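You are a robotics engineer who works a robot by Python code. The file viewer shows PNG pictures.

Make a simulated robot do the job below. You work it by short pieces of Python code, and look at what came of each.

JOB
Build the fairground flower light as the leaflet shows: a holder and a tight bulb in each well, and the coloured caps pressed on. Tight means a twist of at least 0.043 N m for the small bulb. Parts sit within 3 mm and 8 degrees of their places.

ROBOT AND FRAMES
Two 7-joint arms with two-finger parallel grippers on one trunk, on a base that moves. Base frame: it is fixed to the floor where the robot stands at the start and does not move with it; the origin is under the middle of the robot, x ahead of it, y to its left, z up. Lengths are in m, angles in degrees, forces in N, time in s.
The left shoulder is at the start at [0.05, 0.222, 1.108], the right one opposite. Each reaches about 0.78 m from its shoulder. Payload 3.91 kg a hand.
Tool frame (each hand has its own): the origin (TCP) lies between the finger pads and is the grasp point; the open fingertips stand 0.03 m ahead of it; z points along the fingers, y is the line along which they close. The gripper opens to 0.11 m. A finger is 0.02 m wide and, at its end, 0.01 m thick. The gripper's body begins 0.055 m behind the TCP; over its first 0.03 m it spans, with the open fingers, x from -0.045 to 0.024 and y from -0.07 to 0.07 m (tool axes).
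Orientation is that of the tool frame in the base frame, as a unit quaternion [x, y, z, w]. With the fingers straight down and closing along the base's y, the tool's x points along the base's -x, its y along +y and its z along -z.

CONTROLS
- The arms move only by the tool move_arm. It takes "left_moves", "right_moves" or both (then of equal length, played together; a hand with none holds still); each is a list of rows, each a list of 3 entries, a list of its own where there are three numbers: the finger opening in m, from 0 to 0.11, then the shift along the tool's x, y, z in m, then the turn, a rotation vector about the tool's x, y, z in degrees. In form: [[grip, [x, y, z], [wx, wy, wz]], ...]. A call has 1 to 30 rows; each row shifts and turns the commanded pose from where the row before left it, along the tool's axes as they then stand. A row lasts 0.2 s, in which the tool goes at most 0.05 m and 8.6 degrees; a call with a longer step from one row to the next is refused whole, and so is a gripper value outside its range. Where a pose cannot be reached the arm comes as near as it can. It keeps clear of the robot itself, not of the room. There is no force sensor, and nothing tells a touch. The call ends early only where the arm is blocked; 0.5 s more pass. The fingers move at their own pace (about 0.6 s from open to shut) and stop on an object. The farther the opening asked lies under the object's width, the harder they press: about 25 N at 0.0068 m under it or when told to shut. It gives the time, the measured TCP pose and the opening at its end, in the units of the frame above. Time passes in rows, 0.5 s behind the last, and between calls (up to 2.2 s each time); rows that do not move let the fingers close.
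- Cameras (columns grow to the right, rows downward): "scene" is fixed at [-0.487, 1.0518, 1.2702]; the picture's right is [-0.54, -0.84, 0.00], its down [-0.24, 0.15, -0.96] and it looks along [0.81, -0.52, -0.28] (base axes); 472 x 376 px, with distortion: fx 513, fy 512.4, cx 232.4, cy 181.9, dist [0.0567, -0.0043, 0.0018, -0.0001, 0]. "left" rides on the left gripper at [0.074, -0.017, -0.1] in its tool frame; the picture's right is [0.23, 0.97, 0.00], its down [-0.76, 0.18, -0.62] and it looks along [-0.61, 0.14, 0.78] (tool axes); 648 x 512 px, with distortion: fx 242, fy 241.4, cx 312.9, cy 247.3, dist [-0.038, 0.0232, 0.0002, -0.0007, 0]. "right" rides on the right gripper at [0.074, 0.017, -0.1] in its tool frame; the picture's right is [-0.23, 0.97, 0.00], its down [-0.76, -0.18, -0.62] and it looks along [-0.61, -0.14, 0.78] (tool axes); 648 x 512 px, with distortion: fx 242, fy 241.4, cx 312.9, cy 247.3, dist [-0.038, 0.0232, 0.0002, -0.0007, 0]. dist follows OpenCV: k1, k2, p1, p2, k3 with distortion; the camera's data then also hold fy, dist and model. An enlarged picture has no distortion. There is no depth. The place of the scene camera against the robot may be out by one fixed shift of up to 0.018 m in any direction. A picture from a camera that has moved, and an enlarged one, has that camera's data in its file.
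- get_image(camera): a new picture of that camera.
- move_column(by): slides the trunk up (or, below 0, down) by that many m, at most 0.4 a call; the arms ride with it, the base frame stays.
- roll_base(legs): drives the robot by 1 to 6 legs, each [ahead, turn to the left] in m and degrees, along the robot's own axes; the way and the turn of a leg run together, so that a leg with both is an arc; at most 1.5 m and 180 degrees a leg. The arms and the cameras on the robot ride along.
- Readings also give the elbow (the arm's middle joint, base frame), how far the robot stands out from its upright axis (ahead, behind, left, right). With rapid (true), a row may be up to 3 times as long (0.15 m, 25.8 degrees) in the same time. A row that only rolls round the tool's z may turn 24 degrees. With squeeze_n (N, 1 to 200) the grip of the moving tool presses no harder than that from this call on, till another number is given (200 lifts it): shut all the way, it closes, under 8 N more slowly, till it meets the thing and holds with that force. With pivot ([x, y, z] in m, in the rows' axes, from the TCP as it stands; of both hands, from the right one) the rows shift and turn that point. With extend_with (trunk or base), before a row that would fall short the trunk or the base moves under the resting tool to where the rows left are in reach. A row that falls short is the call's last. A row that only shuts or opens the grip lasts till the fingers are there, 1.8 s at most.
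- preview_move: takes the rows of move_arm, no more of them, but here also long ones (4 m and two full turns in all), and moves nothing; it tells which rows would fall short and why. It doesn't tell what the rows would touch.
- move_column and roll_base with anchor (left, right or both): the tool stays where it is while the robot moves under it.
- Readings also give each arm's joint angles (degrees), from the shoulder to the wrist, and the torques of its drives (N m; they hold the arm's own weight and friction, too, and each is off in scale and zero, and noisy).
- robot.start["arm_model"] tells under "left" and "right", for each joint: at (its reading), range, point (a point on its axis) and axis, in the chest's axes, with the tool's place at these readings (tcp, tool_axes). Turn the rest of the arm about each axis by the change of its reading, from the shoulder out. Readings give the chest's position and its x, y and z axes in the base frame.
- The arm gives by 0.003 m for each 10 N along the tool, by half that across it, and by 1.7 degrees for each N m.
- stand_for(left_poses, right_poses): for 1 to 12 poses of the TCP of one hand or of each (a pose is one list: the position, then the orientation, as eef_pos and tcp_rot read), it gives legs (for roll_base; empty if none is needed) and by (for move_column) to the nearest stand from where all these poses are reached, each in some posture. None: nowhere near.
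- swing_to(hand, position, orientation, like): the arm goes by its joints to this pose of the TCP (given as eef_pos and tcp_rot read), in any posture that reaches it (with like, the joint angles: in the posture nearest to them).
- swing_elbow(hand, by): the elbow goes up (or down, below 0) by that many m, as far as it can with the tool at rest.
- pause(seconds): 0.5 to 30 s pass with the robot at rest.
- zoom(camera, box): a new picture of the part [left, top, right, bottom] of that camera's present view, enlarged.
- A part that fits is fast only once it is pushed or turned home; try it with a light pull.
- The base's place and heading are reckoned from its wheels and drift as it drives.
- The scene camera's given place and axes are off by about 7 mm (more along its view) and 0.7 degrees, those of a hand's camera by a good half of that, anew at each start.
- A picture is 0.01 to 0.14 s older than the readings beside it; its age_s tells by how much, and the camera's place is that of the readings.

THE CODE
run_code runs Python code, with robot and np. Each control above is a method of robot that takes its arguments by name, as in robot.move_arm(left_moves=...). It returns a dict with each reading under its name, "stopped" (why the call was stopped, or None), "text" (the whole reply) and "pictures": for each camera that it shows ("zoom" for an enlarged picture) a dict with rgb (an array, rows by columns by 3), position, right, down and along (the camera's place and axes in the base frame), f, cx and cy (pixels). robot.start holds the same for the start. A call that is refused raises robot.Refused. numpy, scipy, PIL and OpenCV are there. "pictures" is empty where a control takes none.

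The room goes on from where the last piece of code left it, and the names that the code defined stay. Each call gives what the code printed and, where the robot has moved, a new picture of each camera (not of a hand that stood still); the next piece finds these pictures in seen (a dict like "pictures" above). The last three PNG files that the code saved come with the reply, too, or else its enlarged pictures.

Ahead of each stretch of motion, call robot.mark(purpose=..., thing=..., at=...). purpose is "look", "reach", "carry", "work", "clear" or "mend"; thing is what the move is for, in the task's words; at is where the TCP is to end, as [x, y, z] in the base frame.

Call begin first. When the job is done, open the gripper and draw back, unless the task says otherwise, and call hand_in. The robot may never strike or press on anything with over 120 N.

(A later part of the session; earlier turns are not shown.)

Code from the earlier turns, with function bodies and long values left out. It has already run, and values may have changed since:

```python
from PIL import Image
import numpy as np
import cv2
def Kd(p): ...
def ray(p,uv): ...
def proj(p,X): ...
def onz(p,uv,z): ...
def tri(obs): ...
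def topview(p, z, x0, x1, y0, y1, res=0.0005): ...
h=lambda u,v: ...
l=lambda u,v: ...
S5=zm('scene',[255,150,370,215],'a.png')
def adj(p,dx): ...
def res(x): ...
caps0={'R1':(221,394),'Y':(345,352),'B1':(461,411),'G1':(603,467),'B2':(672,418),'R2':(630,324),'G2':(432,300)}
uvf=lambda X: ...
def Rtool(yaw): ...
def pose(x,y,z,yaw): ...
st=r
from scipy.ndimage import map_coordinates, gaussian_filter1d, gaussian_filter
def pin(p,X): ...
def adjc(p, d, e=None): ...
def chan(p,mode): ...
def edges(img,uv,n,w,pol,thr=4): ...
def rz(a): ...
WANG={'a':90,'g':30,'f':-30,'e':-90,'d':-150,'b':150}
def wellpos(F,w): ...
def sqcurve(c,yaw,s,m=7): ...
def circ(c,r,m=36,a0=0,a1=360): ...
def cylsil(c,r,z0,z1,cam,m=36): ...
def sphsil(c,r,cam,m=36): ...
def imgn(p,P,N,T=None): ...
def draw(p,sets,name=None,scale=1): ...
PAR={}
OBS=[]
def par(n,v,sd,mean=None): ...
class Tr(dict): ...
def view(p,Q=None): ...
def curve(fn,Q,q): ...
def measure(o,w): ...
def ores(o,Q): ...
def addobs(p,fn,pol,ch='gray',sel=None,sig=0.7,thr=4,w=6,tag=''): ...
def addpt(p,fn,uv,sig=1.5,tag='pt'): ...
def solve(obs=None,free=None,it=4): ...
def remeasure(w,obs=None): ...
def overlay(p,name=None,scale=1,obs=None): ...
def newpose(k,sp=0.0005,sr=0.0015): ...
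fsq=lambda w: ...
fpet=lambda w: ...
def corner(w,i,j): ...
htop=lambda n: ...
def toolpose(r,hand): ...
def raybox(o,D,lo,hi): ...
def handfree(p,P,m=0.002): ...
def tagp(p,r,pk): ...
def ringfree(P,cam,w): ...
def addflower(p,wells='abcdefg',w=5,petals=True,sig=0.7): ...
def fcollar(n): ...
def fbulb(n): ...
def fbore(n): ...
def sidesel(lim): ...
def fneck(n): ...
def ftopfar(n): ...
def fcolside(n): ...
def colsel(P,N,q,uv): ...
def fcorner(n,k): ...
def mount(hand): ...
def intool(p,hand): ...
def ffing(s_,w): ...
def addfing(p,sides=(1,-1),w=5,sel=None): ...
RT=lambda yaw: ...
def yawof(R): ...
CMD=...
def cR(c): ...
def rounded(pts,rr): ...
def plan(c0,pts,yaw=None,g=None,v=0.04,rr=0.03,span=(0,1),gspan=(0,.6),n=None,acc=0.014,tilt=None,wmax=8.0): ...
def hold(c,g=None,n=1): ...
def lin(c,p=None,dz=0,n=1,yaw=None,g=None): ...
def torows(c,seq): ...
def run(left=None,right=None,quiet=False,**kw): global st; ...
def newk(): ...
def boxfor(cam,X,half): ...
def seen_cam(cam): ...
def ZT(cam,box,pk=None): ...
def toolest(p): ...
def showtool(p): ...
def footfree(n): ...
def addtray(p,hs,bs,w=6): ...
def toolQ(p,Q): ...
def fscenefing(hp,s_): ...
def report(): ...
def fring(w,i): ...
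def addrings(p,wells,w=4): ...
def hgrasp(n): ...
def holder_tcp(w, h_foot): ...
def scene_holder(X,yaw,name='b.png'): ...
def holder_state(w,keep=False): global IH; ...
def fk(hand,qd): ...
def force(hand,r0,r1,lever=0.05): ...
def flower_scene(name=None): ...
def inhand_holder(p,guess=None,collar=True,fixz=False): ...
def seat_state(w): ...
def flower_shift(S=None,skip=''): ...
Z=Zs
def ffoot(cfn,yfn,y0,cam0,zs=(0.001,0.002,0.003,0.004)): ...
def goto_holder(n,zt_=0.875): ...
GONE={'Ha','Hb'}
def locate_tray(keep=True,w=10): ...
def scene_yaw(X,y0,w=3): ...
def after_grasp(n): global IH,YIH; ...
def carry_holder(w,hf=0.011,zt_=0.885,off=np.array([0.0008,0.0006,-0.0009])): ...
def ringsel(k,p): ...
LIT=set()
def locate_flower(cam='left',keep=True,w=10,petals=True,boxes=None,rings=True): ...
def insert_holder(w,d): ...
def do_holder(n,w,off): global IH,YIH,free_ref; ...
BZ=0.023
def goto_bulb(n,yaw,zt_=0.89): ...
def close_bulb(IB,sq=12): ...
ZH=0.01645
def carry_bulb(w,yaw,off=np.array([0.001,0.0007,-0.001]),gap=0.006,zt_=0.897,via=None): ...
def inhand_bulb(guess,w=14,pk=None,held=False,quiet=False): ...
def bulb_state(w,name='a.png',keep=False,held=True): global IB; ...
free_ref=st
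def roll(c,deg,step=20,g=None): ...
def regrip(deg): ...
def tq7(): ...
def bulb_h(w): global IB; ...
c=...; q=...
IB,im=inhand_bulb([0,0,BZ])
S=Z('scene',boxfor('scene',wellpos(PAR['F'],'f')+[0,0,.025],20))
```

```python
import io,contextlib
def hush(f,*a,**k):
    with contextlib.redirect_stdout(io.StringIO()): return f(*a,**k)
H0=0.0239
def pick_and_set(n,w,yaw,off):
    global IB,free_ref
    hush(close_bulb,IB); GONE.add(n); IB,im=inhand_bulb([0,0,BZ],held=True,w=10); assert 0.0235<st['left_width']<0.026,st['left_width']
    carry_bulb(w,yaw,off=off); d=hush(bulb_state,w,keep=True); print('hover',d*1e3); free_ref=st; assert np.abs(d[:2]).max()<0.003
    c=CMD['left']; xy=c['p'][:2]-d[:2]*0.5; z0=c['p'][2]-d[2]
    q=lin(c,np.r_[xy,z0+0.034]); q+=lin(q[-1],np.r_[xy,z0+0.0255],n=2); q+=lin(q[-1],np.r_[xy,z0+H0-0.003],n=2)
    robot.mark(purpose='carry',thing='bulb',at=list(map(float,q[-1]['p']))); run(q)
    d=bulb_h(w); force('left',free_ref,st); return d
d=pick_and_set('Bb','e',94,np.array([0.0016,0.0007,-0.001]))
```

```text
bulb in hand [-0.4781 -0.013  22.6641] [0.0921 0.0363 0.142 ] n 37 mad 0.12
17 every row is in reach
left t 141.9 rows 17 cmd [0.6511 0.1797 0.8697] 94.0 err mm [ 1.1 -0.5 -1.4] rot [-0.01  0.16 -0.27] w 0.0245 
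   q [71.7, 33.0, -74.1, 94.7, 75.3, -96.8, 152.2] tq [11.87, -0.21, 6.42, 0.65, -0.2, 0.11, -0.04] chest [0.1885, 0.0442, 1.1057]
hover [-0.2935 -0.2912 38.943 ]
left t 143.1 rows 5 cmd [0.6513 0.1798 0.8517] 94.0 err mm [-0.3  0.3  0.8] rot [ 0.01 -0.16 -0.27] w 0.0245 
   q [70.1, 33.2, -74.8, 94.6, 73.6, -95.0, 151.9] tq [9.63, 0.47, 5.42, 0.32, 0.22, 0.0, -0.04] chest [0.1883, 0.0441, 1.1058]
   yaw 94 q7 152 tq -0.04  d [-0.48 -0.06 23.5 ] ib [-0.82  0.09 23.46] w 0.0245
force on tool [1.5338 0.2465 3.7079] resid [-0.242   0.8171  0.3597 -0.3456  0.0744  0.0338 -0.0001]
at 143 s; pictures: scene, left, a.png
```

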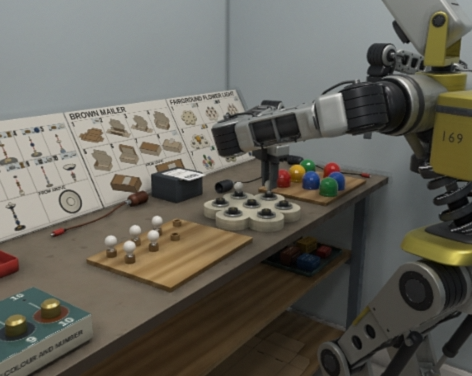

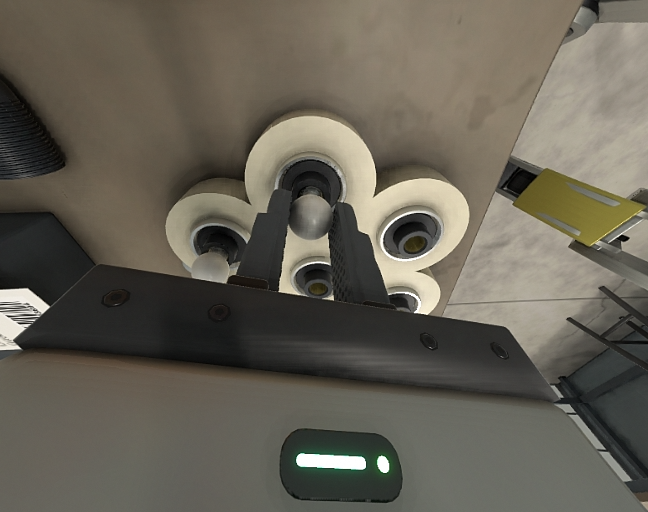

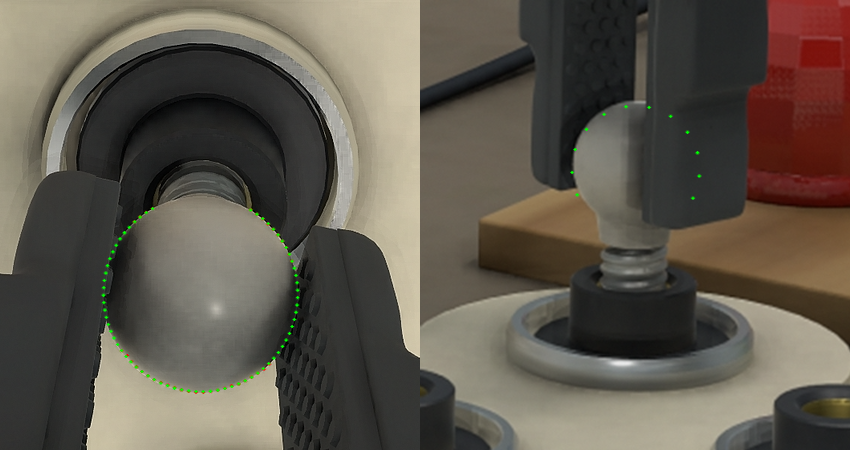

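```python
def stroke(c,deg,dz):
    q=lin(c,dz=-dz,yaw=c['yaw']-8) if dz else []
    return q+roll(q[-1] if q else c,-(deg-(8 if dz else 0)),step=23)
def screw3(w,deg=275):
    global IB
    c=CMD['left']; robot.mark(purpose='work',thing='bulb',at=list(map(float,c['p']-[0,0,0.007])))
    h0=H0; run(stroke(c,deg,0.001),quiet=True); d=bulb_h(w); assert d[2]<H0-0.0012 and abs(tq7())<0.08
    for i in range(2):
        c=CMD['left']; q=lin(c,dz=0.0008,g=0.036); q+=roll(q[-1],deg,step=23); q+=hold(q[-1],g=0.0); q+=stroke(q[-1],deg,0.0028)
        run(q,squeeze_n=10,quiet=True); h0=d[2]; IB=np.array([0,0,IB[2]-0.0003]); d=bulb_h(w); assert d[2]<h0-0.0012 and abs(tq7())<0.08
    return d
d=screw3('e')
```

```text
yaw -181 q7 -121 tq -0.03  d [-0.34 -0.68 21.93] ib [-0.61  0.03 22.94] w 0.0245
   yaw -181 q7 -122 tq -0.03  d [-0.22 -0.52 19.78] ib [-0.27  0.04 22.9 ] w 0.0246
   yaw -181 q7 -121 tq -0.03  d [-0.62 -0.64 17.72] ib [-0.59  0.05 23.15] w 0.0244
at 161 s; pictures: scene, left, a.png
```

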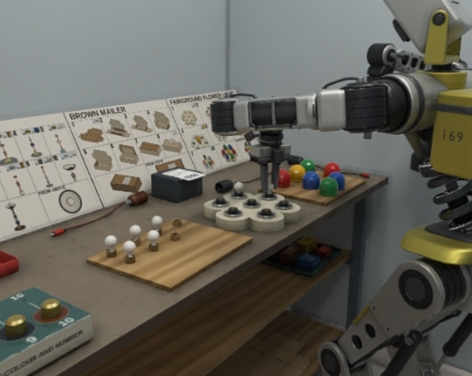

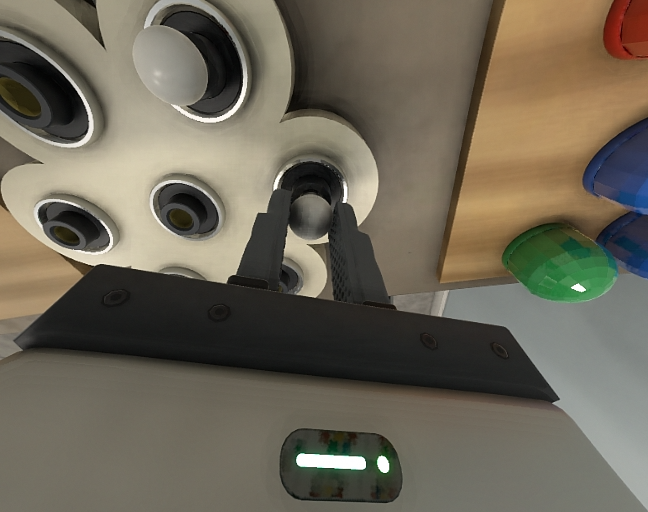

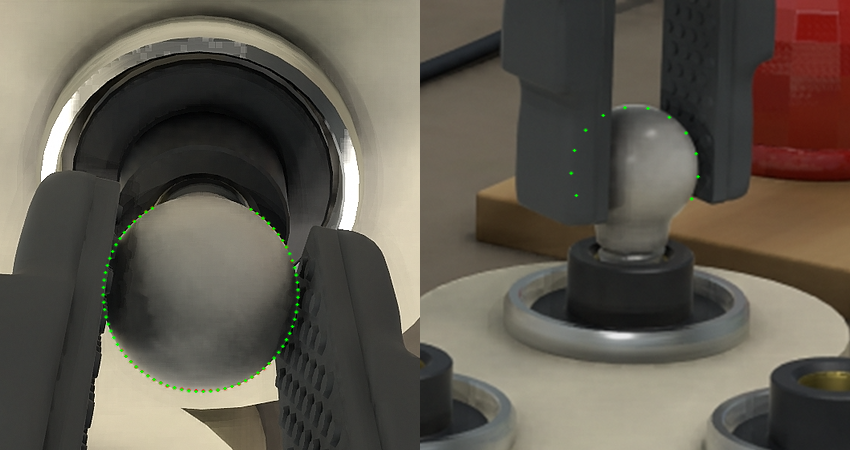

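```python
def last_stroke(w,wind=275,first=225,sq=6):
    global IB
    c=CMD['left']; robot.mark(purpose='work',thing='bulb',at=list(map(float,c['p']-[0,0,0.002])))
    q=lin(c,dz=0.0006,g=0.034); q+=roll(q[-1],wind,step=23); q+=hold(q[-1],g=0.0); q+=stroke(q[-1],first,0.0027)
    run(q,squeeze_n=sq,quiet=True); IB=np.array([0,0,IB[2]-0.0003]); d=bulb_h(w); tot=first
    while tq7()>-0.115 and st['left_joint angles'][6]>-158:
        run(roll(CMD['left'],-10),quiet=True); tot+=10; print('   turned',tot,'tq',tq7())
    d=bulb_h(w); return d
d=last_stroke('e')
```

```text
yaw -131 q7 -72 tq -0.03  d [-0.44 -0.7  16.05] ib [-0.62  0.   22.51] w 0.0245
   turned 235 tq -0.07
   turned 245 tq -0.1
   turned 255 tq -0.1
   turned 265 tq -0.13
   yaw -171 q7 -111 tq -0.13  d [-0.64 -0.48 15.71] ib [-0.07  0.03 22.65] w 0.0254
at 170 s; pictures: scene, left, a.png
```

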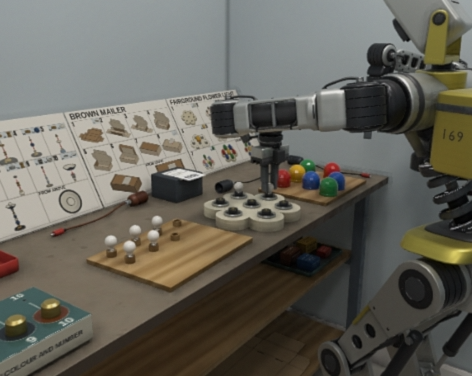

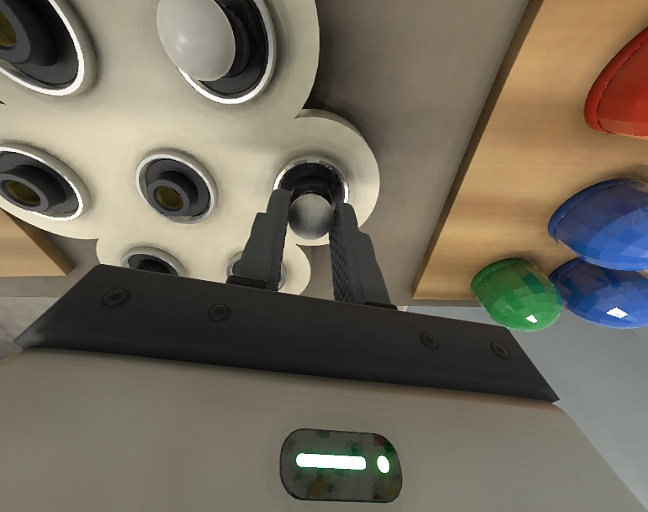

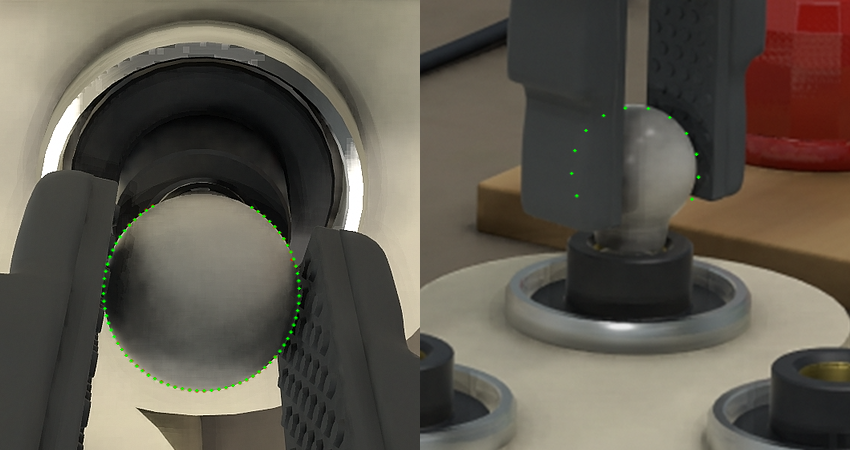

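```python
TQ={'f':0.24,'e':0.10}; LIT.add('e')
def last_stroke(w,wind=275,first=250,sq=7):
    global IB
    c=CMD['left']; robot.mark(purpose='work',thing='bulb',at=list(map(float,c['p']-[0,0,0.002])))
    q=lin(c,dz=0.0006,g=0.034); q+=roll(q[-1],wind,step=23); q+=hold(q[-1],g=0.0); q+=stroke(q[-1],first-25,0.0027); q+=roll(q[-1],-25,step=9)
    run(q,squeeze_n=sq,quiet=True); IB=np.array([0,0,IB[2]-0.0003]); d=bulb_h(w); tot=first
    while tq7()>-0.115 and st['left_joint angles'][6]>-158 and tot<first+60:
        run(roll(CMD['left'],-10),quiet=True); tot+=10; print('   turned',tot,'tq',tq7(),'w',st['left_width'])
    if tot>first: d=bulb_h(w)
    TQ[w]=-tq7()-0.03; return d
def do_bulb(n,w,ypick,ystart,off,zt_=0.89):
    global IB
    goto_bulb(n,ypick,zt_=zt_); IB,im=inhand_bulb([0,0,BZ]); assert np.abs(IB[:2]).max()<0.004 and abs(IB[2]-BZ)<0.0025
    d=pick_and_set(n,w,ystart,off); assert abs(d[2]-H0)<0.001 and np.abs(d[:2]).max()<0.0015
    screw3(w); d=last_stroke(w); LIT.add(w); return d
do_bulb('Bc','d',-25,83,np.array([0.0015,0.0009,-0.001]))
```

```text
left t 176.0 rows 27 cmd [0.6018 0.5554 0.8305] -25.0 err mm [ 0.3 -0.3 -1.2] rot [-0.22  0.05  0.18] w 0.0401 
   q [74.2, 76.8, -87.7, 80.3, 88.9, -76.4, -21.7] tq [7.43, 2.83, 6.2, -0.47, -0.12, 0.13, -0.03] chest [0.1888, 0.0436, 1.1112]
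bulb in hand [ 0.0411  0.9472 23.2276] [0.0698 0.0236 0.1082] n 70 mad 0.15
bulb in hand [-0.2404 -0.0151 23.6732] [0.0924 0.0367 0.1443] n 36 mad 0.11
19 every row is in reach
left t 181.7 rows 19 cmd [0.5641 0.1929 0.8707] 83.0 err mm [ 0.4 -1.3 -1.6] rot [-0.09 -0.08  0.03] w 0.0245 
   q [79.0, 44.6, -87.3, 117.6, 80.6, -88.9, 155.6] tq [9.82, 0.26, 6.22, 0.28, -0.2, 0.1, -0.01] chest [0.1887, 0.0436, 1.1107]
hover [-0.2556 -0.5508 39.7796]
left t 183.1 rows 5 cmd [0.5643 0.1932 0.8518] 83.0 err mm [-1.1 -1.1  2.1] rot [-0.09 -0.08 -0.06] w 0.0245 
   q [79.2, 44.5, -90.1, 117.1, 79.5, -86.6, 155.6] tq [7.9, 0.03, 4.8, -0.08, -0.28, 0.46, -0.04] chest [0.1885, 0.0435, 1.1059]
   yaw 83 q7 156 tq -0.04  d [-0.39 -0.73 24.26] ib [-0.34 -0.02 23.75] w 0.0245
force on tool [-0.7909  1.3178  6.5457] resid [-0.0245  0.1173  0.0212 -0.0186  0.0051  0.0042 -0.03  ]
   yaw -192 q7 -118 tq -0.03  d [-0.14 -0.75 21.98] ib [-0.35  0.   23.65] w 0.0244
   yaw -192 q7 -118 tq -0.02  d [-0.25 -0.86 19.94] ib [-0.36  0.   22.39] w 0.0247
   yaw -192 q7 -118 tq -0.03  d [-0.17 -0.56 17.67] ib [-0.37  0.01 23.14] w 0.0246
   yaw -167 q7 -93 tq -0.08  d [ 0.   -0.29 15.97] ib [-0.69  0.   22.45] w 0.0248
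   turned 260 tq -0.12 w 0.0249
   yaw -177 q7 -103 tq -0.12  d [-0.21 -0.16 15.83] ib [-0.44  0.01 22.5 ] w 0.0249
at 208 s; pictures: scene, left, a.png
```

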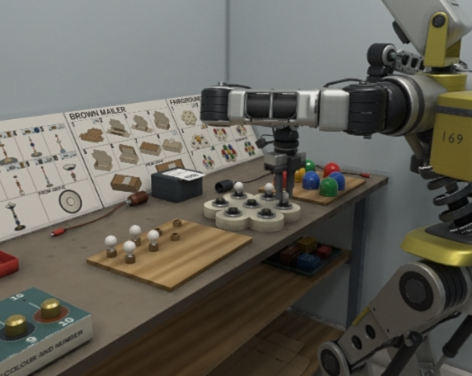

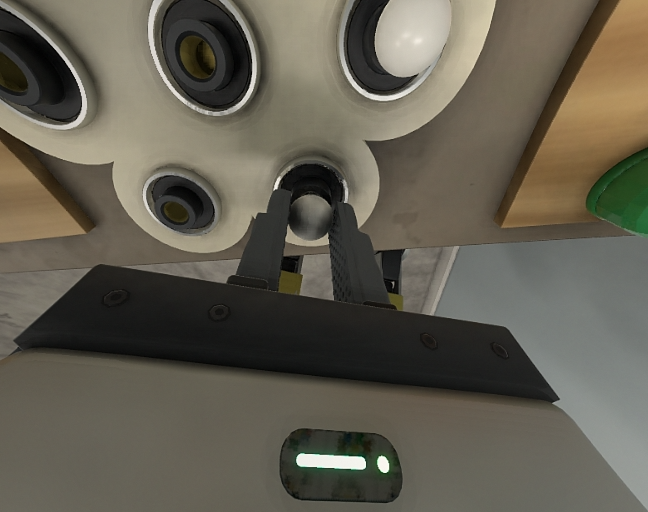

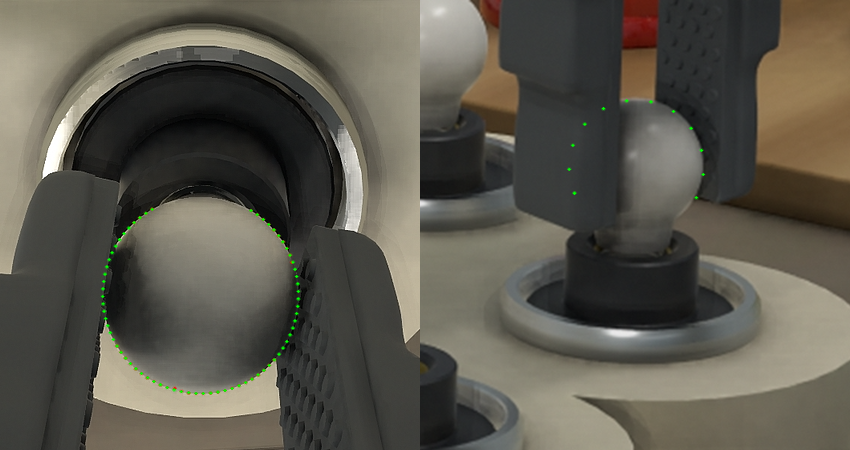

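```python
def last_stroke(w,wind=275,first=265,sq=7):
    global IB
    c=CMD['left']; robot.mark(purpose='work',thing='bulb',at=list(map(float,c['p']-[0,0,0.002])))
    q=lin(c,dz=0.0006,g=0.034); q+=roll(q[-1],wind,step=23); q+=hold(q[-1],g=0.0); q+=stroke(q[-1],first-30,0.0027); q+=roll(q[-1],-30,step=10)
    run(q,squeeze_n=sq,quiet=True); IB=np.array([0,0,IB[2]-0.0003]); d=bulb_h(w); tot=first
    while tq7()>-0.115 and st['left_joint angles'][6]>-158 and tot<first+40:
        run(roll(CMD['left'],-10),quiet=True); tot+=10; print('   turned',tot,'tq',tq7(),'w',st['left_width'])
    if tot>first: d=bulb_h(w)
    TQ[w]=-tq7()-0.03; return d
do_bulb('Bd','c',-25,93,np.array([0.0012,0.0002,-0.0012]))
```

```text
left t 214.4 rows 28 cmd [0.5706 0.6247 0.8305] -25.0 err mm [-0.6 -0.5 -0.7] rot [-0.11  0.02  0.4 ] w 0.0397 
   q [81.8, 81.2, -98.5, 71.9, 94.1, -73.8, -34.6] tq [6.52, 0.9, 6.1, -1.29, -0.08, 0.08, -0.03] chest [0.1893, 0.0435, 1.1131]
bulb in hand [-1.0997  0.6401 24.0502] [0.0742 0.0251 0.115 ] n 66 mad 0.17
bulb in hand [ 0.0263 -0.0146 23.8721] [0.0916 0.0361 0.1432] n 39 mad 0.13
21 every row is in reach
left t 220.4 rows 21 cmd [0.6194 0.2626 0.8711] 93.0 err mm [ 0.5 -0.9 -0.9] rot [-0.07 -0.25  0.24] w 0.0246 
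   q [84.8, 50.9, -93.4, 105.9, 84.7, -83.6, 148.4] tq [10.21, -0.57, 6.51, -0.55, -0.15, 0.05, -0.01] chest [0.1906, 0.0437, 1.1136]
hover [ 0.1665 -0.1487 40.5809]
left t 221.6 rows 5 cmd [0.6193 0.2627 0.8514] 93.0 err mm [-0.1 -0.3  2.3] rot [-0.07 -0.25  0.24] w 0.0246 
   q [82.8, 50.6, -94.0, 105.1, 83.0, -81.8, 148.1] tq [8.06, -0.05, 5.08, -1.23, -0.55, 0.17, -0.03] chest [0.1882, 0.043, 1.1131]
   yaw 93 q7 148 tq -0.03  d [-0.16  0.1  23.62] ib [-0.3   0.1  24.58] w 0.0246
force on tool [-1.6646 -0.5536  6.2923] resid [-0.2609  0.2748  0.1424  0.0316 -0.0008  0.0053 -0.0199]
   yaw -182 q7 -126 tq -0.03  d [ 0.09  0.08 21.79] ib [-0.16  0.03 24.05] w 0.0245
   yaw -182 q7 -127 tq -0.02  d [ 0.27  0.41 19.6 ] ib [ 0.48  0.07 22.39] w 0.0248
   yaw -182 q7 -126 tq -0.02  d [ 0.02  0.31 17.34] ib [-0.17  0.06 22.64] w 0.0247
   yaw -172 q7 -116 tq -0.12  d [-0.28  0.09 15.45] ib [-1.05  0.1  22.31] w 0.0253
at 246 s; pictures: scene, left, a.png
```

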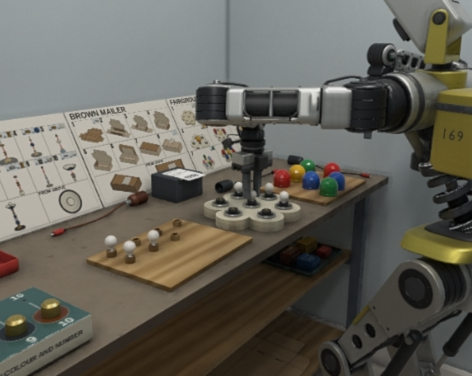

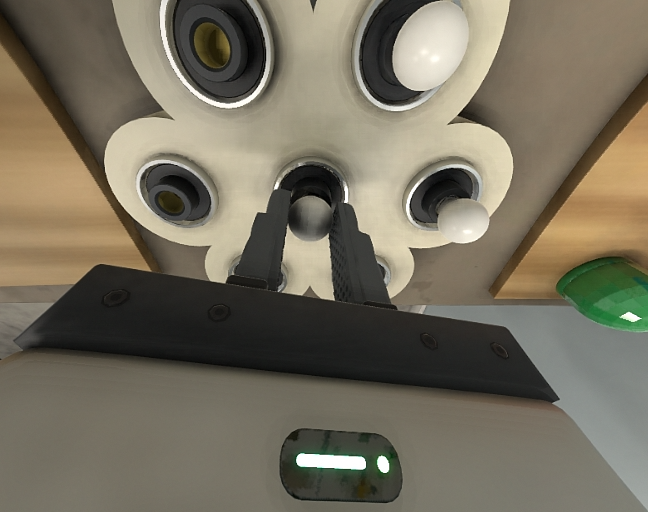

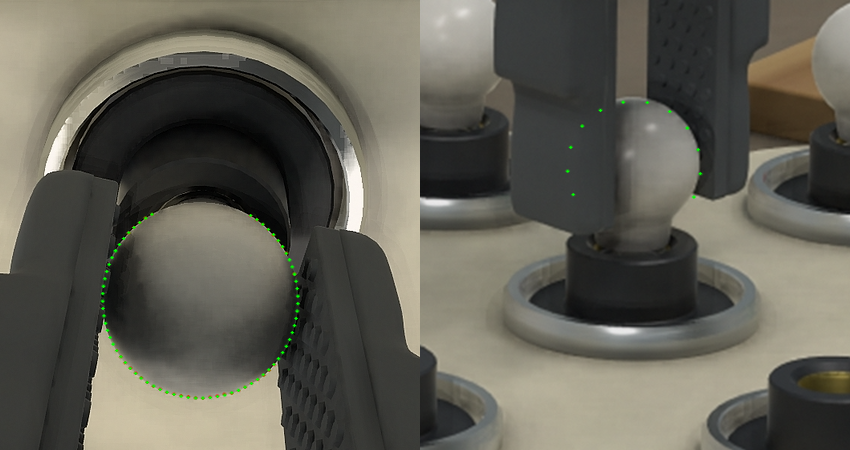

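```python
do_bulb('Bg','g',-15,112,np.array([0.0012,0.0004,-0.0012]))
```

```text
left t 252.3 rows 29 cmd [0.5394 0.694  0.8305] -15.0 err mm [-2.2 -1.  -0.5] rot [ 0.21 -0.14  0.3 ] w 0.04 
   q [79.3, 82.5, -98.2, 59.2, 98.6, -73.0, -39.5] tq [5.57, 1.73, 5.27, -1.56, -0.09, 0.11, 0.03] chest [0.1883, 0.0442, 1.114]
bulb in hand [-2.5153  2.043  23.3556] [0.0759 0.0255 0.1145] n 65 mad 0.14
bulb in hand [-0.7842 -0.015  23.0408] [0.0923 0.0358 0.1413] n 39 mad 0.10
22 every row is in reach
left t 258.3 rows 22 cmd [0.6746 0.3304 0.8703] 112.0 err mm [-0.5 -0.5 -1.1] rot [-0.16 -0.03  0.27] w 0.0245 
   q [84.7, 51.7, -92.5, 89.2, 86.7, -83.3, 149.8] tq [11.0, 0.66, 6.63, -0.25, -0.2, 0.16, -0.01] chest [0.1884, 0.0441, 1.1135]
hover [ 0.3992 -0.0203 40.0666]
left t 259.4 rows 5 cmd [0.6744 0.3304 0.8511] 112.0 err mm [ 0.2 -0.5  3.1] rot [-0.13 -0.19  0.17] w 0.0245 
   q [84.1, 51.5, -94.7, 88.7, 86.5, -80.6, 149.7] tq [9.12, -0.28, 5.53, -0.96, -0.3, 0.16, 0.01] chest [0.188, 0.0439, 1.114]
   yaw 112 q7 150 tq 0.01  d [-0.63  0.43 24.26] ib [-0.79 -0.02 23.02] w 0.0245
force on tool [-0.4612 -0.335   4.293 ] resid [-0.1488 -1.0396  0.1446 -0.4767  0.0299 -0.0387  0.02  ]
   yaw -163 q7 -125 tq -0.04  d [-0.29 -0.14 21.75] ib [-0.96  0.04 23.37] w 0.0244
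   yaw -163 q7 -125 tq -0.04  d [-0.79  0.13 19.62] ib [-0.52  0.03 22.13] w 0.0244
   yaw -163 q7 -125 tq -0.01  d [-0.23 -0.18 17.65] ib [-0.78  0.05 21.89] w 0.0245
   yaw -153 q7 -115 tq -0.08  d [-0.12 -0.17 15.42] ib [-0.16  0.06 21.89] w 0.025
   turned 275 tq -0.14 w 0.0252
   yaw -163 q7 -125 tq -0.14  d [-0.11 -0.13 15.33] ib [-0.15  0.05 21.88] w 0.0252
at 285 s; pictures: scene, left, a.png
```

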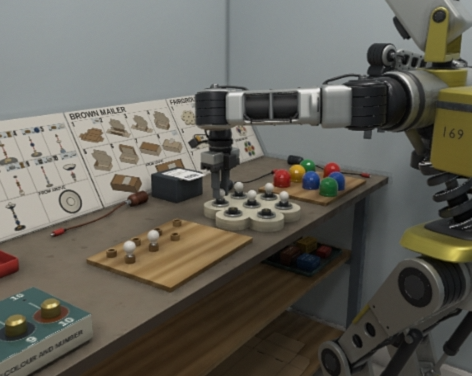

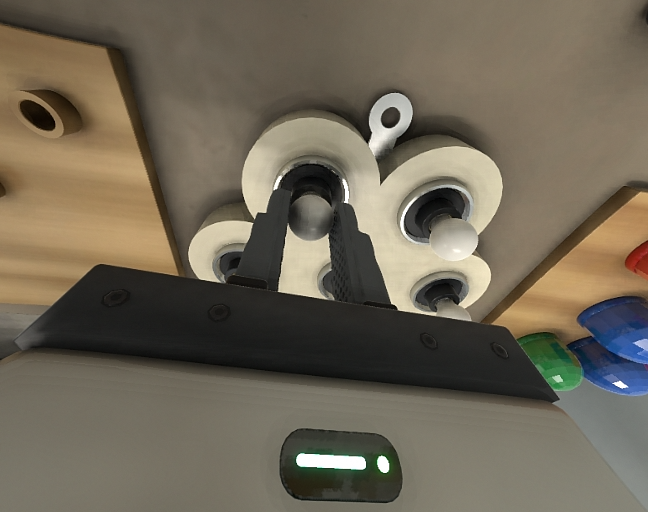

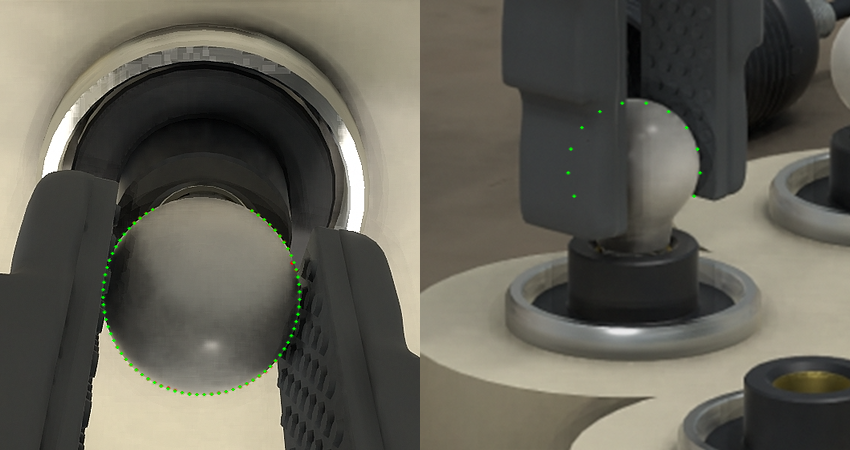

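```python
OFF=np.array([0.0006,0.0004,-0.0008])
do_bulb('Bf','b',-25,82,np.array([0.0011,0.0004,-0.0012]))
```

```text
left t 290.4 rows 26 cmd [0.5201 0.6023 0.8304] -25.0 err mm [-4.1 -1.  -1.2] rot [-0.14 -0.09  0.4 ] w 0.0402 
   q [77.2, 91.9, -95.7, 88.7, 91.0, -71.5, -28.2] tq [4.25, 1.75, 6.22, -1.35, -0.16, 0.12, -0.05] chest [0.1886, 0.0429, 1.1139]
bulb in hand [-2.1551  1.8702 23.1677] [0.0727 0.0232 0.1098] n 67 mad 0.14
bulb in hand [-0.8064 -0.0258 22.9393] [0.0905 0.0348 0.1382] n 41 mad 0.10
19 every row is in reach
left t 296.0 rows 19 cmd [0.5324 0.2748 0.8702] 82.0 err mm [ 0.9 -1.2 -0.8] rot [0.  0.  0.3] w 0.025 
   q [81.2, 62.7, -91.4, 126.5, 81.3, -85.2, 146.4] tq [7.55, 0.68, 5.88, 0.0, -0.17, 0.16, -0.04] chest [0.1886, 0.0431, 1.1099]
hover [ 0.1133 -1.445  39.8674]
left t 297.2 rows 5 cmd [0.5323 0.2755 0.8512] 82.0 err mm [ 0.3 -1.4  1. ] rot [ 0.15 -0.17  0.3 ] w 0.025 
   q [79.1, 62.4, -92.4, 125.9, 78.6, -83.3, 146.4] tq [5.52, 0.29, 4.3, -0.17, -0.11, 0.48, -0.04] chest [0.1881, 0.043, 1.1101]
   yaw 82 q7 146 tq -0.04  d [-0.18 -0.82 24.2 ] ib [-0.9   0.02 23.08] w 0.025
force on tool [-0.3467  1.296   7.0954] resid [-0.045   0.0713  0.0106  0.0324 -0.0044  0.0016 -0.    ]
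   yaw -193 q7 -128 tq -0.03  d [-0.22 -0.74 22.06] ib [-0.9   0.01 22.88] w 0.025
   yaw -193 q7 -128 tq -0.02  d [ 0.83 -0.48 20.03] ib [ 0.17  0.01 21.65] w 0.0248
   yaw -193 q7 -128 tq -0.04  d [ 0.15 -0.57 17.71] ib [-0.34  0.   22.18] w 0.0246
   yaw -183 q7 -118 tq -0.11  d [ 0.02 -0.33 15.83] ib [ 0.61 -0.04 21.59] w 0.025
   turned 275 tq -0.07 w 0.0251
   turned 285 tq -0.06 w 0.0251
   turned 295 tq -0.11 w 0.0252
   turned 305 tq -0.12 w 0.025
   yaw -223 q7 -157 tq -0.12  d [-0.11 -0.74 15.8 ] ib [ 0.02  0.08 21.4 ] w 0.025
at 324 s; pictures: scene, left, a.png
```

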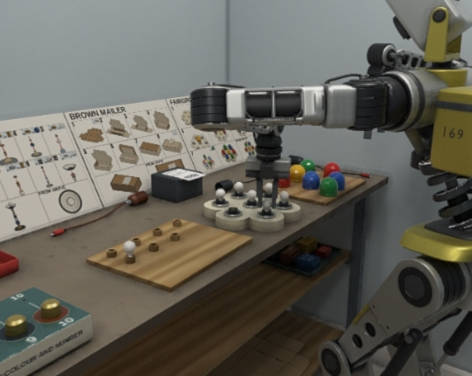

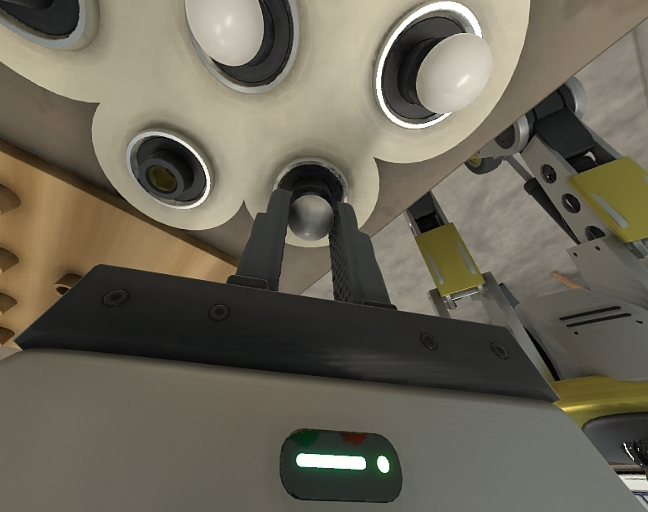

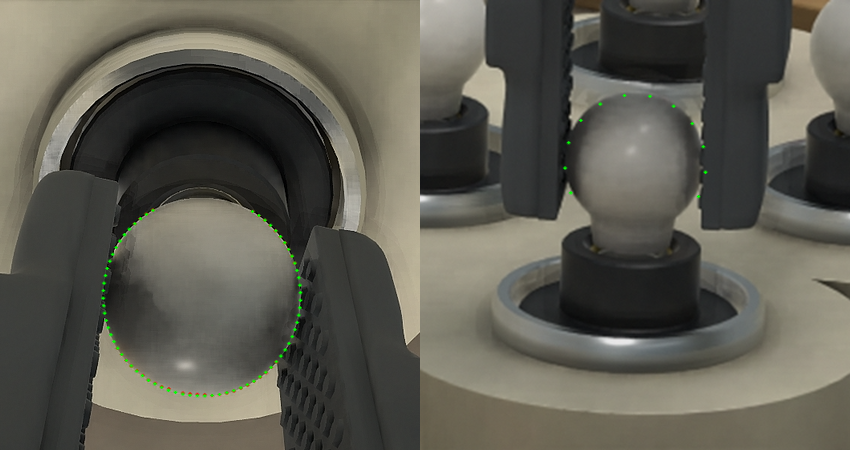

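```python
OFF=np.array([-0.0008,-0.0002,-0.0008])
c=CMD['left']; tgt=PAR['Be']+[0,0,BZ]-OFF
print(len(plan(c,[np.r_[c['p'][:2],.89],np.r_[tgt[:2],.89],tgt],yaw=-62,v=0.04,rr=0.035,span=(.1,.9),acc=0.01,wmax=8.4)))
def last_stroke(w,wind=275,first=265,sq=8):
    global IB
    c=CMD['left']; robot.mark(purpose='work',thing='bulb',at=list(map(float,c['p']-[0,0,0.002])))
    q=lin(c,dz=0.0006,g=0.034); q+=roll(q[-1],wind,step=23); q+=hold(q[-1],g=0.0); q+=stroke(q[-1],first-30,0.0027); q+=roll(q[-1],-30,step=10)
    run(q,squeeze_n=sq,quiet=True); IB=np.array([0,0,IB[2]-0.0003]); d=bulb_h(w); tot=first
    while tq7()>-0.105 and st['left_joint angles'][6]>-158 and tot<first+40:
        run(roll(CMD['left'],-10),quiet=True); tot+=10; print('   turned',tot,'tq',tq7(),'w',st['left_width'])
    if tot>first: d=bulb_h(w)
    TQ[w]=-tq7()-0.03; return d
do_bulb('Be','a',-62,100,np.array([0.0011,-0.0002,-0.0012]))
```

```text
28
left t 330.6 rows 29 cmd [0.4903 0.6722 0.8305] -62.0 err mm [-2.5 -1.3 -0.9] rot [ 0.04 -0.16  0.82] w 0.0401 
   q [86.3, 94.3, -104.8, 76.9, 94.6, -71.8, -79.7] tq [3.57, 0.61, 6.06, -1.0, -0.21, 0.09, 0.03] chest [0.1891, 0.0438, 1.1113]
bulb in hand [-0.2881  1.4732 23.0978] [0.0727 0.025  0.1116] n 68 mad 0.21
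bulb in hand [ 0.3799 -0.0203 22.8035] [0.0906 0.0348 0.14  ] n 39 mad 0.12
27 every row is in reach
left t 337.9 rows 27 cmd [0.5873 0.3453 0.87  ] 100.0 err mm [-0.6 -2.6 -1. ] rot [0.07 0.09 0.87] w 0.0247 
   q [91.8, 66.1, -103.2, 111.5, 86.4, -79.1, 146.2] tq [8.17, -0.78, 6.61, -0.28, -0.16, -0.02, 0.04] chest [0.1888, 0.0436, 1.1149]
hover [-0.2254 -0.6366 39.7237]
left t 339.0 rows 5 cmd [0.5875 0.3456 0.8512] 100.0 err mm [-0.3 -1.7  3.5] rot [-0.06 -0.25  0.71] w 0.0248 
   q [89.9, 66.0, -102.9, 111.2, 85.0, -77.8, 146.2] tq [6.22, -0.16, 4.8, -0.65, -0.23, 0.12, 0.01] chest [0.1885, 0.0433, 1.1095]
   yaw 100 q7 146 tq 0.01  d [ 0.05 -0.25 24.4 ] ib [ 0.34  0.01 22.8 ] w 0.0248
force on tool [-0.667   0.0184  6.6439] resid [ 0.1732  0.6785 -0.0801 -0.1067  0.0344  0.0279 -0.03  ]
   yaw -175 q7 -129 tq -0.04  d [ 0.28  0.56 21.7 ] ib [ 0.19  0.   22.34] w 0.0247
   yaw -175 q7 -129 tq 0.01  d [-0.01  0.55 19.75] ib [ 0.33 -0.01 21.99] w 0.0247
   yaw -175 q7 -129 tq -0.01  d [ 0.68  0.86 17.69] ib [ 0.68  0.   21.96] w 0.0248
   yaw -165 q7 -119 tq 0.02  d [-0.34  0.37 15.54] ib [-0.55 -0.01 21.87] w 0.0248
   turned 275 tq -0.13 w 0.0254
   yaw -175 q7 -129 tq -0.13  d [-0.27  0.36 15.76] ib [-0.54 -0.01 21.8 ] w 0.0254
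at 365 s; pictures: scene, left, a.png
```

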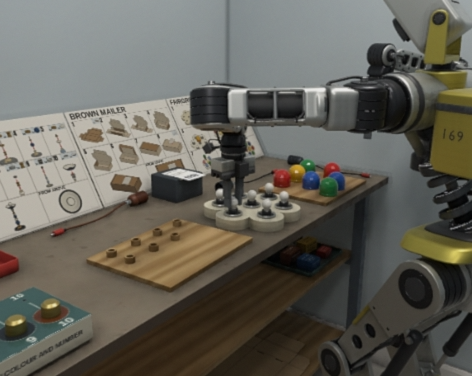

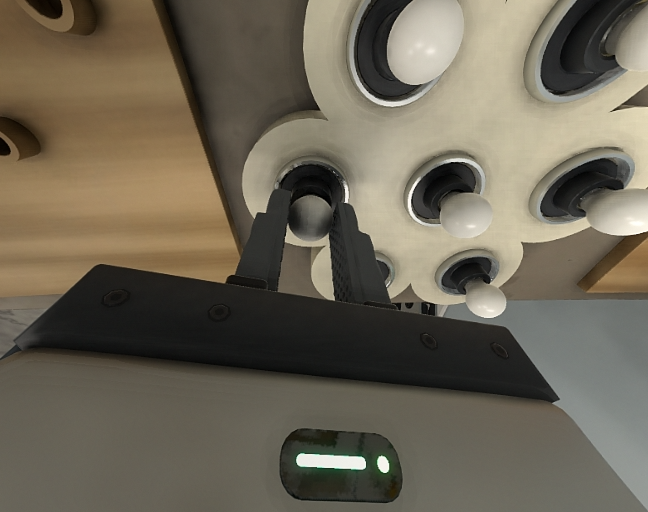

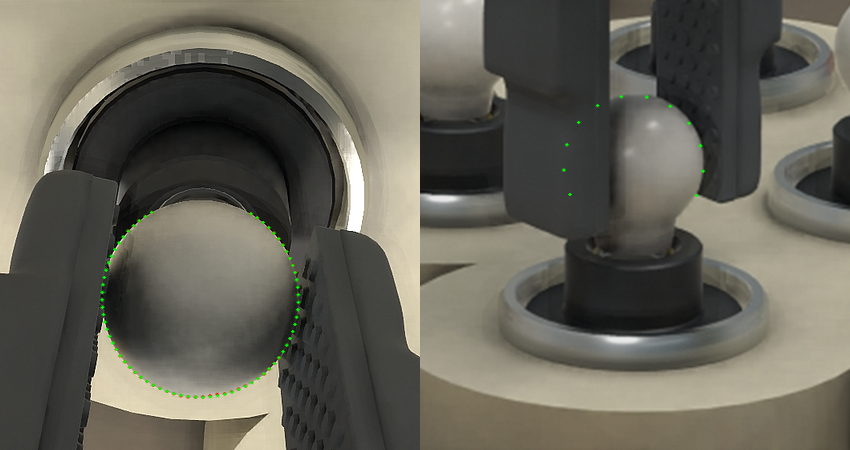

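```python
c=CMD['left']; tgt=np.array([0.335,0.515,0.96])
q=hold(c,g=0.045); q+=plan(q[-1],[np.r_[c['p'][:2],0.93],tgt],yaw=-80,v=0.04,rr=0.045,span=(.12,1),acc=0.01,wmax=8.4)
print(len(q),robot.preview_move(left_moves=torows(c,q))['text'])
robot.mark(purpose='clear',thing='bulb',at=list(map(float,tgt))); run(q)
print(st['left_elbow'],st['stands out'])
SB=Z('scene',[203,175,303,235]); n0=len(OBS); ob=[]
for k in 'abcdefg':
    par('bb'+k,[0,0,0.032],[.0005,.0005,.005]); o=addobs(SB,(lambda k:lambda Q,c:sphsil(wellpos(Q['F'],k)+Q['bb'+k],0.013,c,30))(k),0,ch='rb',w=3,thr=1.5); ob.append(o)
    o2=addobs(SB,(lambda k:lambda Q,c:sphsil(wellpos(Q['F'],k)+Q['bb'+k],0.013,c,30))(k),0,ch='gray',w=3,thr=4); ob.append(o2)
del OBS[n0:]; ob=[o for o in ob if o]; fr={'bb'+k for k in 'abcdefg'}; solve(ob,free=fr); remeasure(2,ob); solve(ob,free=fr)
print({k:round((PAR['bb'+k][2]-ZH)*1e3,2) for k in 'abcdefg'},TQ); flower_shift()
Image.fromarray(overlay(SB,scale=2,obs=ob[1::2])).save('a.png')
```

```text
18 every row is in reach
left t 368.7 rows 18 cmd [0.335 0.515 0.96 ] -80.0 err mm [-1.3 -2.8 -0.5] rot [ 0.01 -0.16  0.8 ] w 0.045 
   q [93.9, 133.3, -82.6, 134.1, 95.2, -99.0, -78.4] tq [-2.73, -1.26, 5.56, -1.2, -0.11, -0.01, 0.06] chest [0.1892, 0.0434, 1.112]
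[0.0469, 0.4964, 1.1006] [0.361, 0.293, 0.564, 0.462]
{'a': np.float64(16.14), 'b': np.float64(16.29), 'c': np.float64(16.48), 'd': np.float64(16.41), 'e': np.float64(16.47), 'f': np.float64(16.83), 'g': np.float64(17.01)} {'f': 0.24, 'e': 0.1, 'd': 0.09, 'c': 0.09, 'g': 0.11000000000000001, 'b': 0.09, 'a': 0.1}
flower shift mm [ 1.484  -0.7791] deg 0.09
at 369 s; pictures: scene, left, a.png
```

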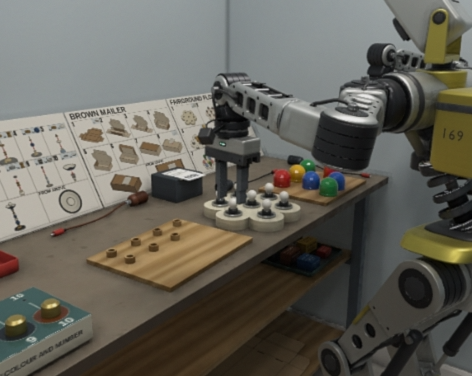

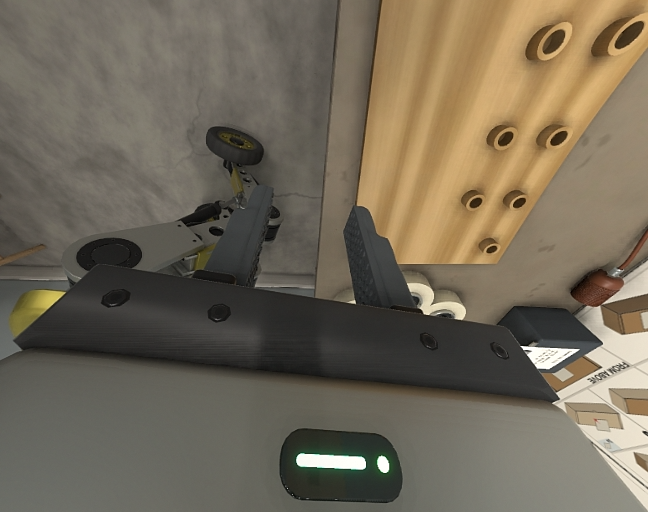

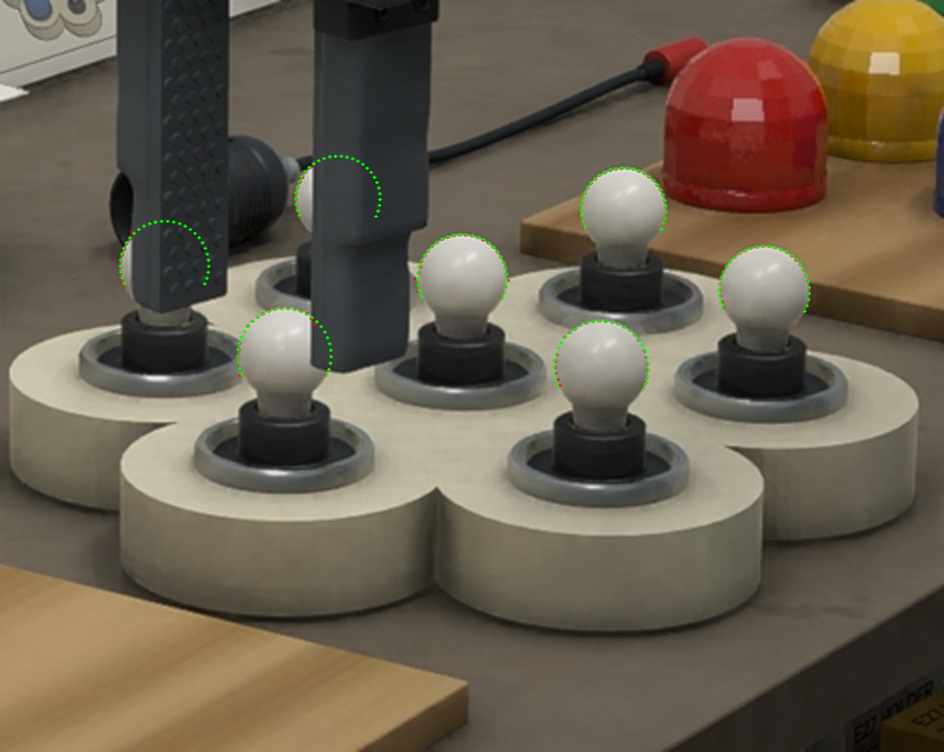

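```python
pk=newk(); RB1=ZT('right',[195,185,385,310],pk); RB2=ZT('right',[400,150,648,300],pk); n0=len(OBS)
for k in WANG: addobs(RB2,fpet(k),-1,sel=ringsel(k,RB2),w=7,tag='pet'+k,sig=1.0)
new=OBS[n0:]; solve(new,free={pk}); remeasure(3,new); solve(new,free={pk})
par('cap',[0.0268,0.028,0.0268,0.0272],[.002,.004,.003,.002])  # wall radius, height of dome centre, dome radius, rim radius
def capsil(c,Q,cam,m=24,lim=88):
    rc,hc,rd,rr=Q['cap']; ctr=c+[0,0,hc]; v=ctr-cam; D=np.linalg.norm(v); v=v/D; up=np.array([0,0,1.])-v[2]*v; up/=np.linalg.norm(up); sd=np.cross(v,up)
    a=np.radians(np.linspace(-lim,lim,m)); N=np.cos(a)[:,None]*up+np.sin(a)[:,None]*sd; P=ctr-v*rd*rd/D+N*rd*np.sqrt(1-rd*rd/D/D); T=np.cross(v,N)
    hv=(cam-c)[:2]; L=np.linalg.norm(hv); a0=np.degrees(np.arctan2(hv[1],hv[0])); al=np.degrees(np.arccos(min(rc/L,.99)))
    P2=[];N2=[]
    for s_ in (1,-1):
        n=rz(a0+s_*al)[:,0]
        for z in np.linspace(.008,.024,5): P2.append(c+n*rc+[0,0,z]); N2.append(n)
    P3,N3=circ(c+[0,0,0.0005],rr,16,a0-min(al,70),a0+min(al,70)*1.12)
    return np.vstack([P,P2,P3]),np.vstack([N,N2,N3]),np.vstack([T,np.tile([0,0,1.],(10,1)),np.cross([0,0,1.],N3)])
CAPS=list(caps0); CGONE=set()
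for n,uv in caps0.items(): par('C'+n,onz(view(S5),h(*uv),PAR['zt'][0])[:2],.02)
cpos=lambda n,Q=PAR:np.r_[Q['C'+n],Q['zt'][0]]
CCH={'R':('gb_r',),'Y':('rb',),'B':('rb',),'G':('gb',)}
def chan(p,mode):
    key='ch_'+mode
    if key not in p:
        a=p['rgb'].astype(np.float32); r,g_,b=a[...,0],a[...,1],a[...,2]; s=a.sum(2)+30
        g={'gray':lambda:a.mean(2),'r':lambda:r,'b':lambda:b,'g':lambda:g_,'rb':lambda:r-b,'gb':lambda:g_-b,
           'R':lambda:300*(r-g_)/s,'G':lambda:300*(g_-r)/s,'B':lambda:300*(b-r)/s,'Y':lambda:300*(g_-b)/s}[mode]()
        p[key]=gaussian_filter(g,0.7)
    return p[key]
def capfree(p,me,others):
    def f(P,N,q,uv):
        ok=handfree(p,P); o=q['position']; D=P-o
        for c in others():
            for hz in (0.004,0.016,0.028):
                C=c+[0,0,hz]; s_=np.clip(((C-o)*D).sum(1)/(D*D).sum(1),0,1); ok&=np.linalg.norm(o+s_[:,None]*D-C,axis=1)>0.0295
        return ok
    return f
def addcaps(p,ns,w=8):
    out=[]
    for n in ns:
        o=addobs(p,(lambda n:lambda Q,c:capsil(cpos(n,Q),Q,c))(n),-1,ch=n[0],w=w,thr=5,tag='cap'+n,sig=1.2,sel=capfree(p,n,(lambda n:lambda:[cpos(j) for j in CAPS if j!=n and j not in CGONE])(n)))
        if o: out.append(o)
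    return out
S7=Z('scene',[268,155,350,203]); oc=addcaps(S7,CAPS,10); fr={'C'+n for n in CAPS}|{'cap'}
for o in oc: o['sig']=4
solve(oc,free=fr); oc+=addcaps(RB1,CAPS,12)
for o in oc: o['sig']=4
solve(oc,free=fr); remeasure(6,oc)
for o in oc: o['sig']=1.2
solve(oc,free=fr); remeasure(3,oc); sd=solve(oc+new,free=fr|{pk})
for k in sorted(fr): print(k,PAR[k],sd[k])
Image.fromarray(np.hstack([overlay(S7,scale=1.7)[:630],overlay(RB1,scale=1.23)[:630]])).save('a.png')
```

```text
CB1 [ 0.7184 -0.0359] [0.0003 0.0002]
CB2 [ 0.6705 -0.0996] [0.0003 0.0003]
CG1 [ 0.6345 -0.0341] [0.0002 0.0002]
CG2 [ 0.8518 -0.1333] [0.0006 0.0005]
CR1 [0.784  0.0309] [0.0005 0.0004]
CR2 [ 0.7712 -0.1752] [0.0005 0.0005]
CY [ 0.8067 -0.0497] [0.0005 0.0005]
cap [0.0272 0.0258 0.0274 0.029 ] [0.0001 0.0002 0.0001 0.0002]
at 369 s; pictures: a.png
```

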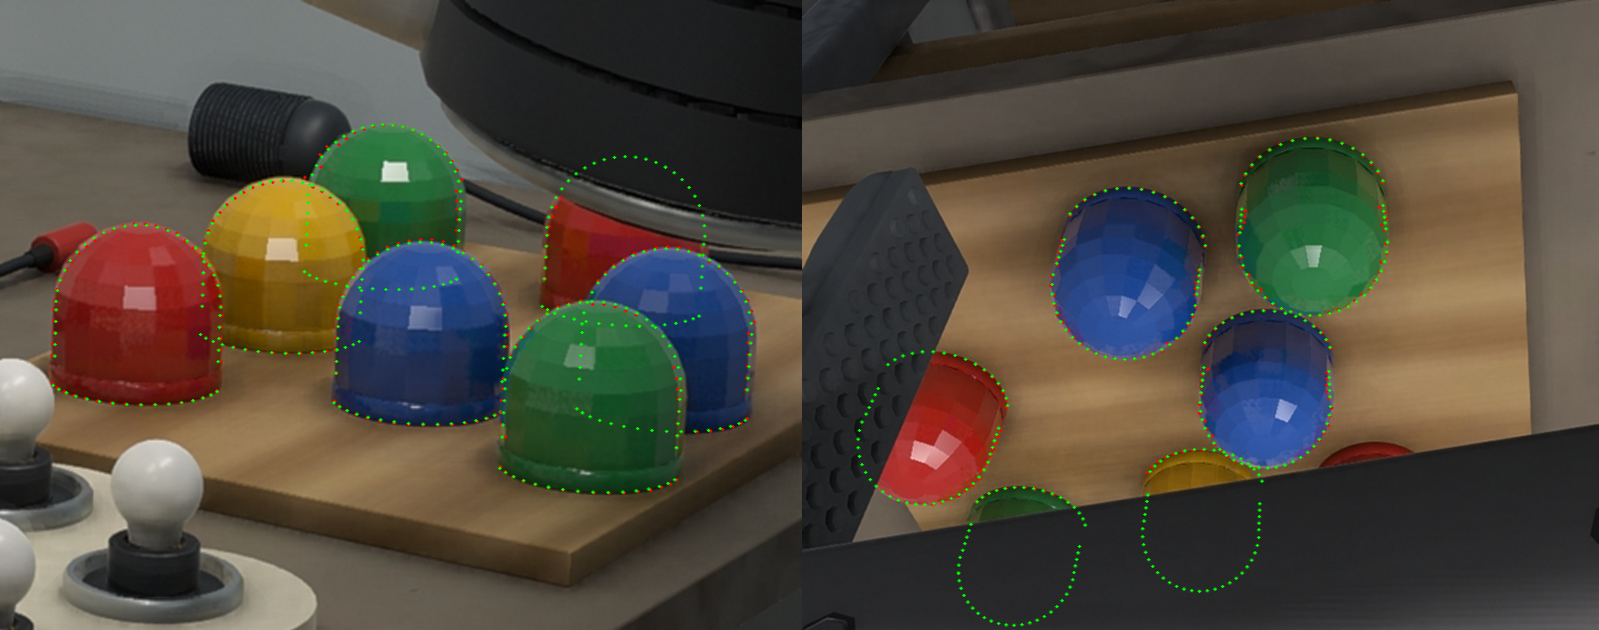

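```python
b0=np.array(st['robot x, y, heading']); 
robot.mark(purpose='reach',thing='yellow cap',at=[0.494,0.166,1.005])
st=robot.roll_base(legs=[[0,42]]); print(st['text'])
```

```text
time_s: 371.1
left_eef_pos: [-0.0129, 0.4892, 0.9596]
left_tcp_rot: [0.324, 0.946, 0.002, 0.001]
left_width: 0.045
left_joint angles: [93.8, 133.2, -82.6, 134.2, 95.2, -98.9, -78.3]
left_joint torques: [-2.96, -1.53, 5.51, -1.05, -0.18, -0.03, 0.04]
left_elbow: [-0.2155, 0.2885, 1.1024]
right_eef_pos: [0.4977, 0.1626, 1.0053]
right_tcp_rot: [-0.548, 0.836, 0.001, 0.0]
right_width: 0.1098
right_joint angles: [94.5, 39.6, -75.9, 127.8, -76.7, 101.1, -114.8]
right_joint torques: [10.02, 0.42, 5.09, -1.86, 0.01, -0.1, -0.03]
right_elbow: [0.6686, -0.0576, 1.1346]
trunk travel left (down, up): [-0.354, 0.129]
robot x, y, heading: [0.1905, 0.0422, 41.8]
stands out: [0.361, 0.293, 0.563, 0.462]
chest position: [0.1894, 0.0434, 1.112]
chest axes: [[0.746, 0.666, -0.0001], [-0.666, 0.746, 0.0001], [0.0002, 0.0, 1.0]]
at 371 s; pictures: scene, right, left
```

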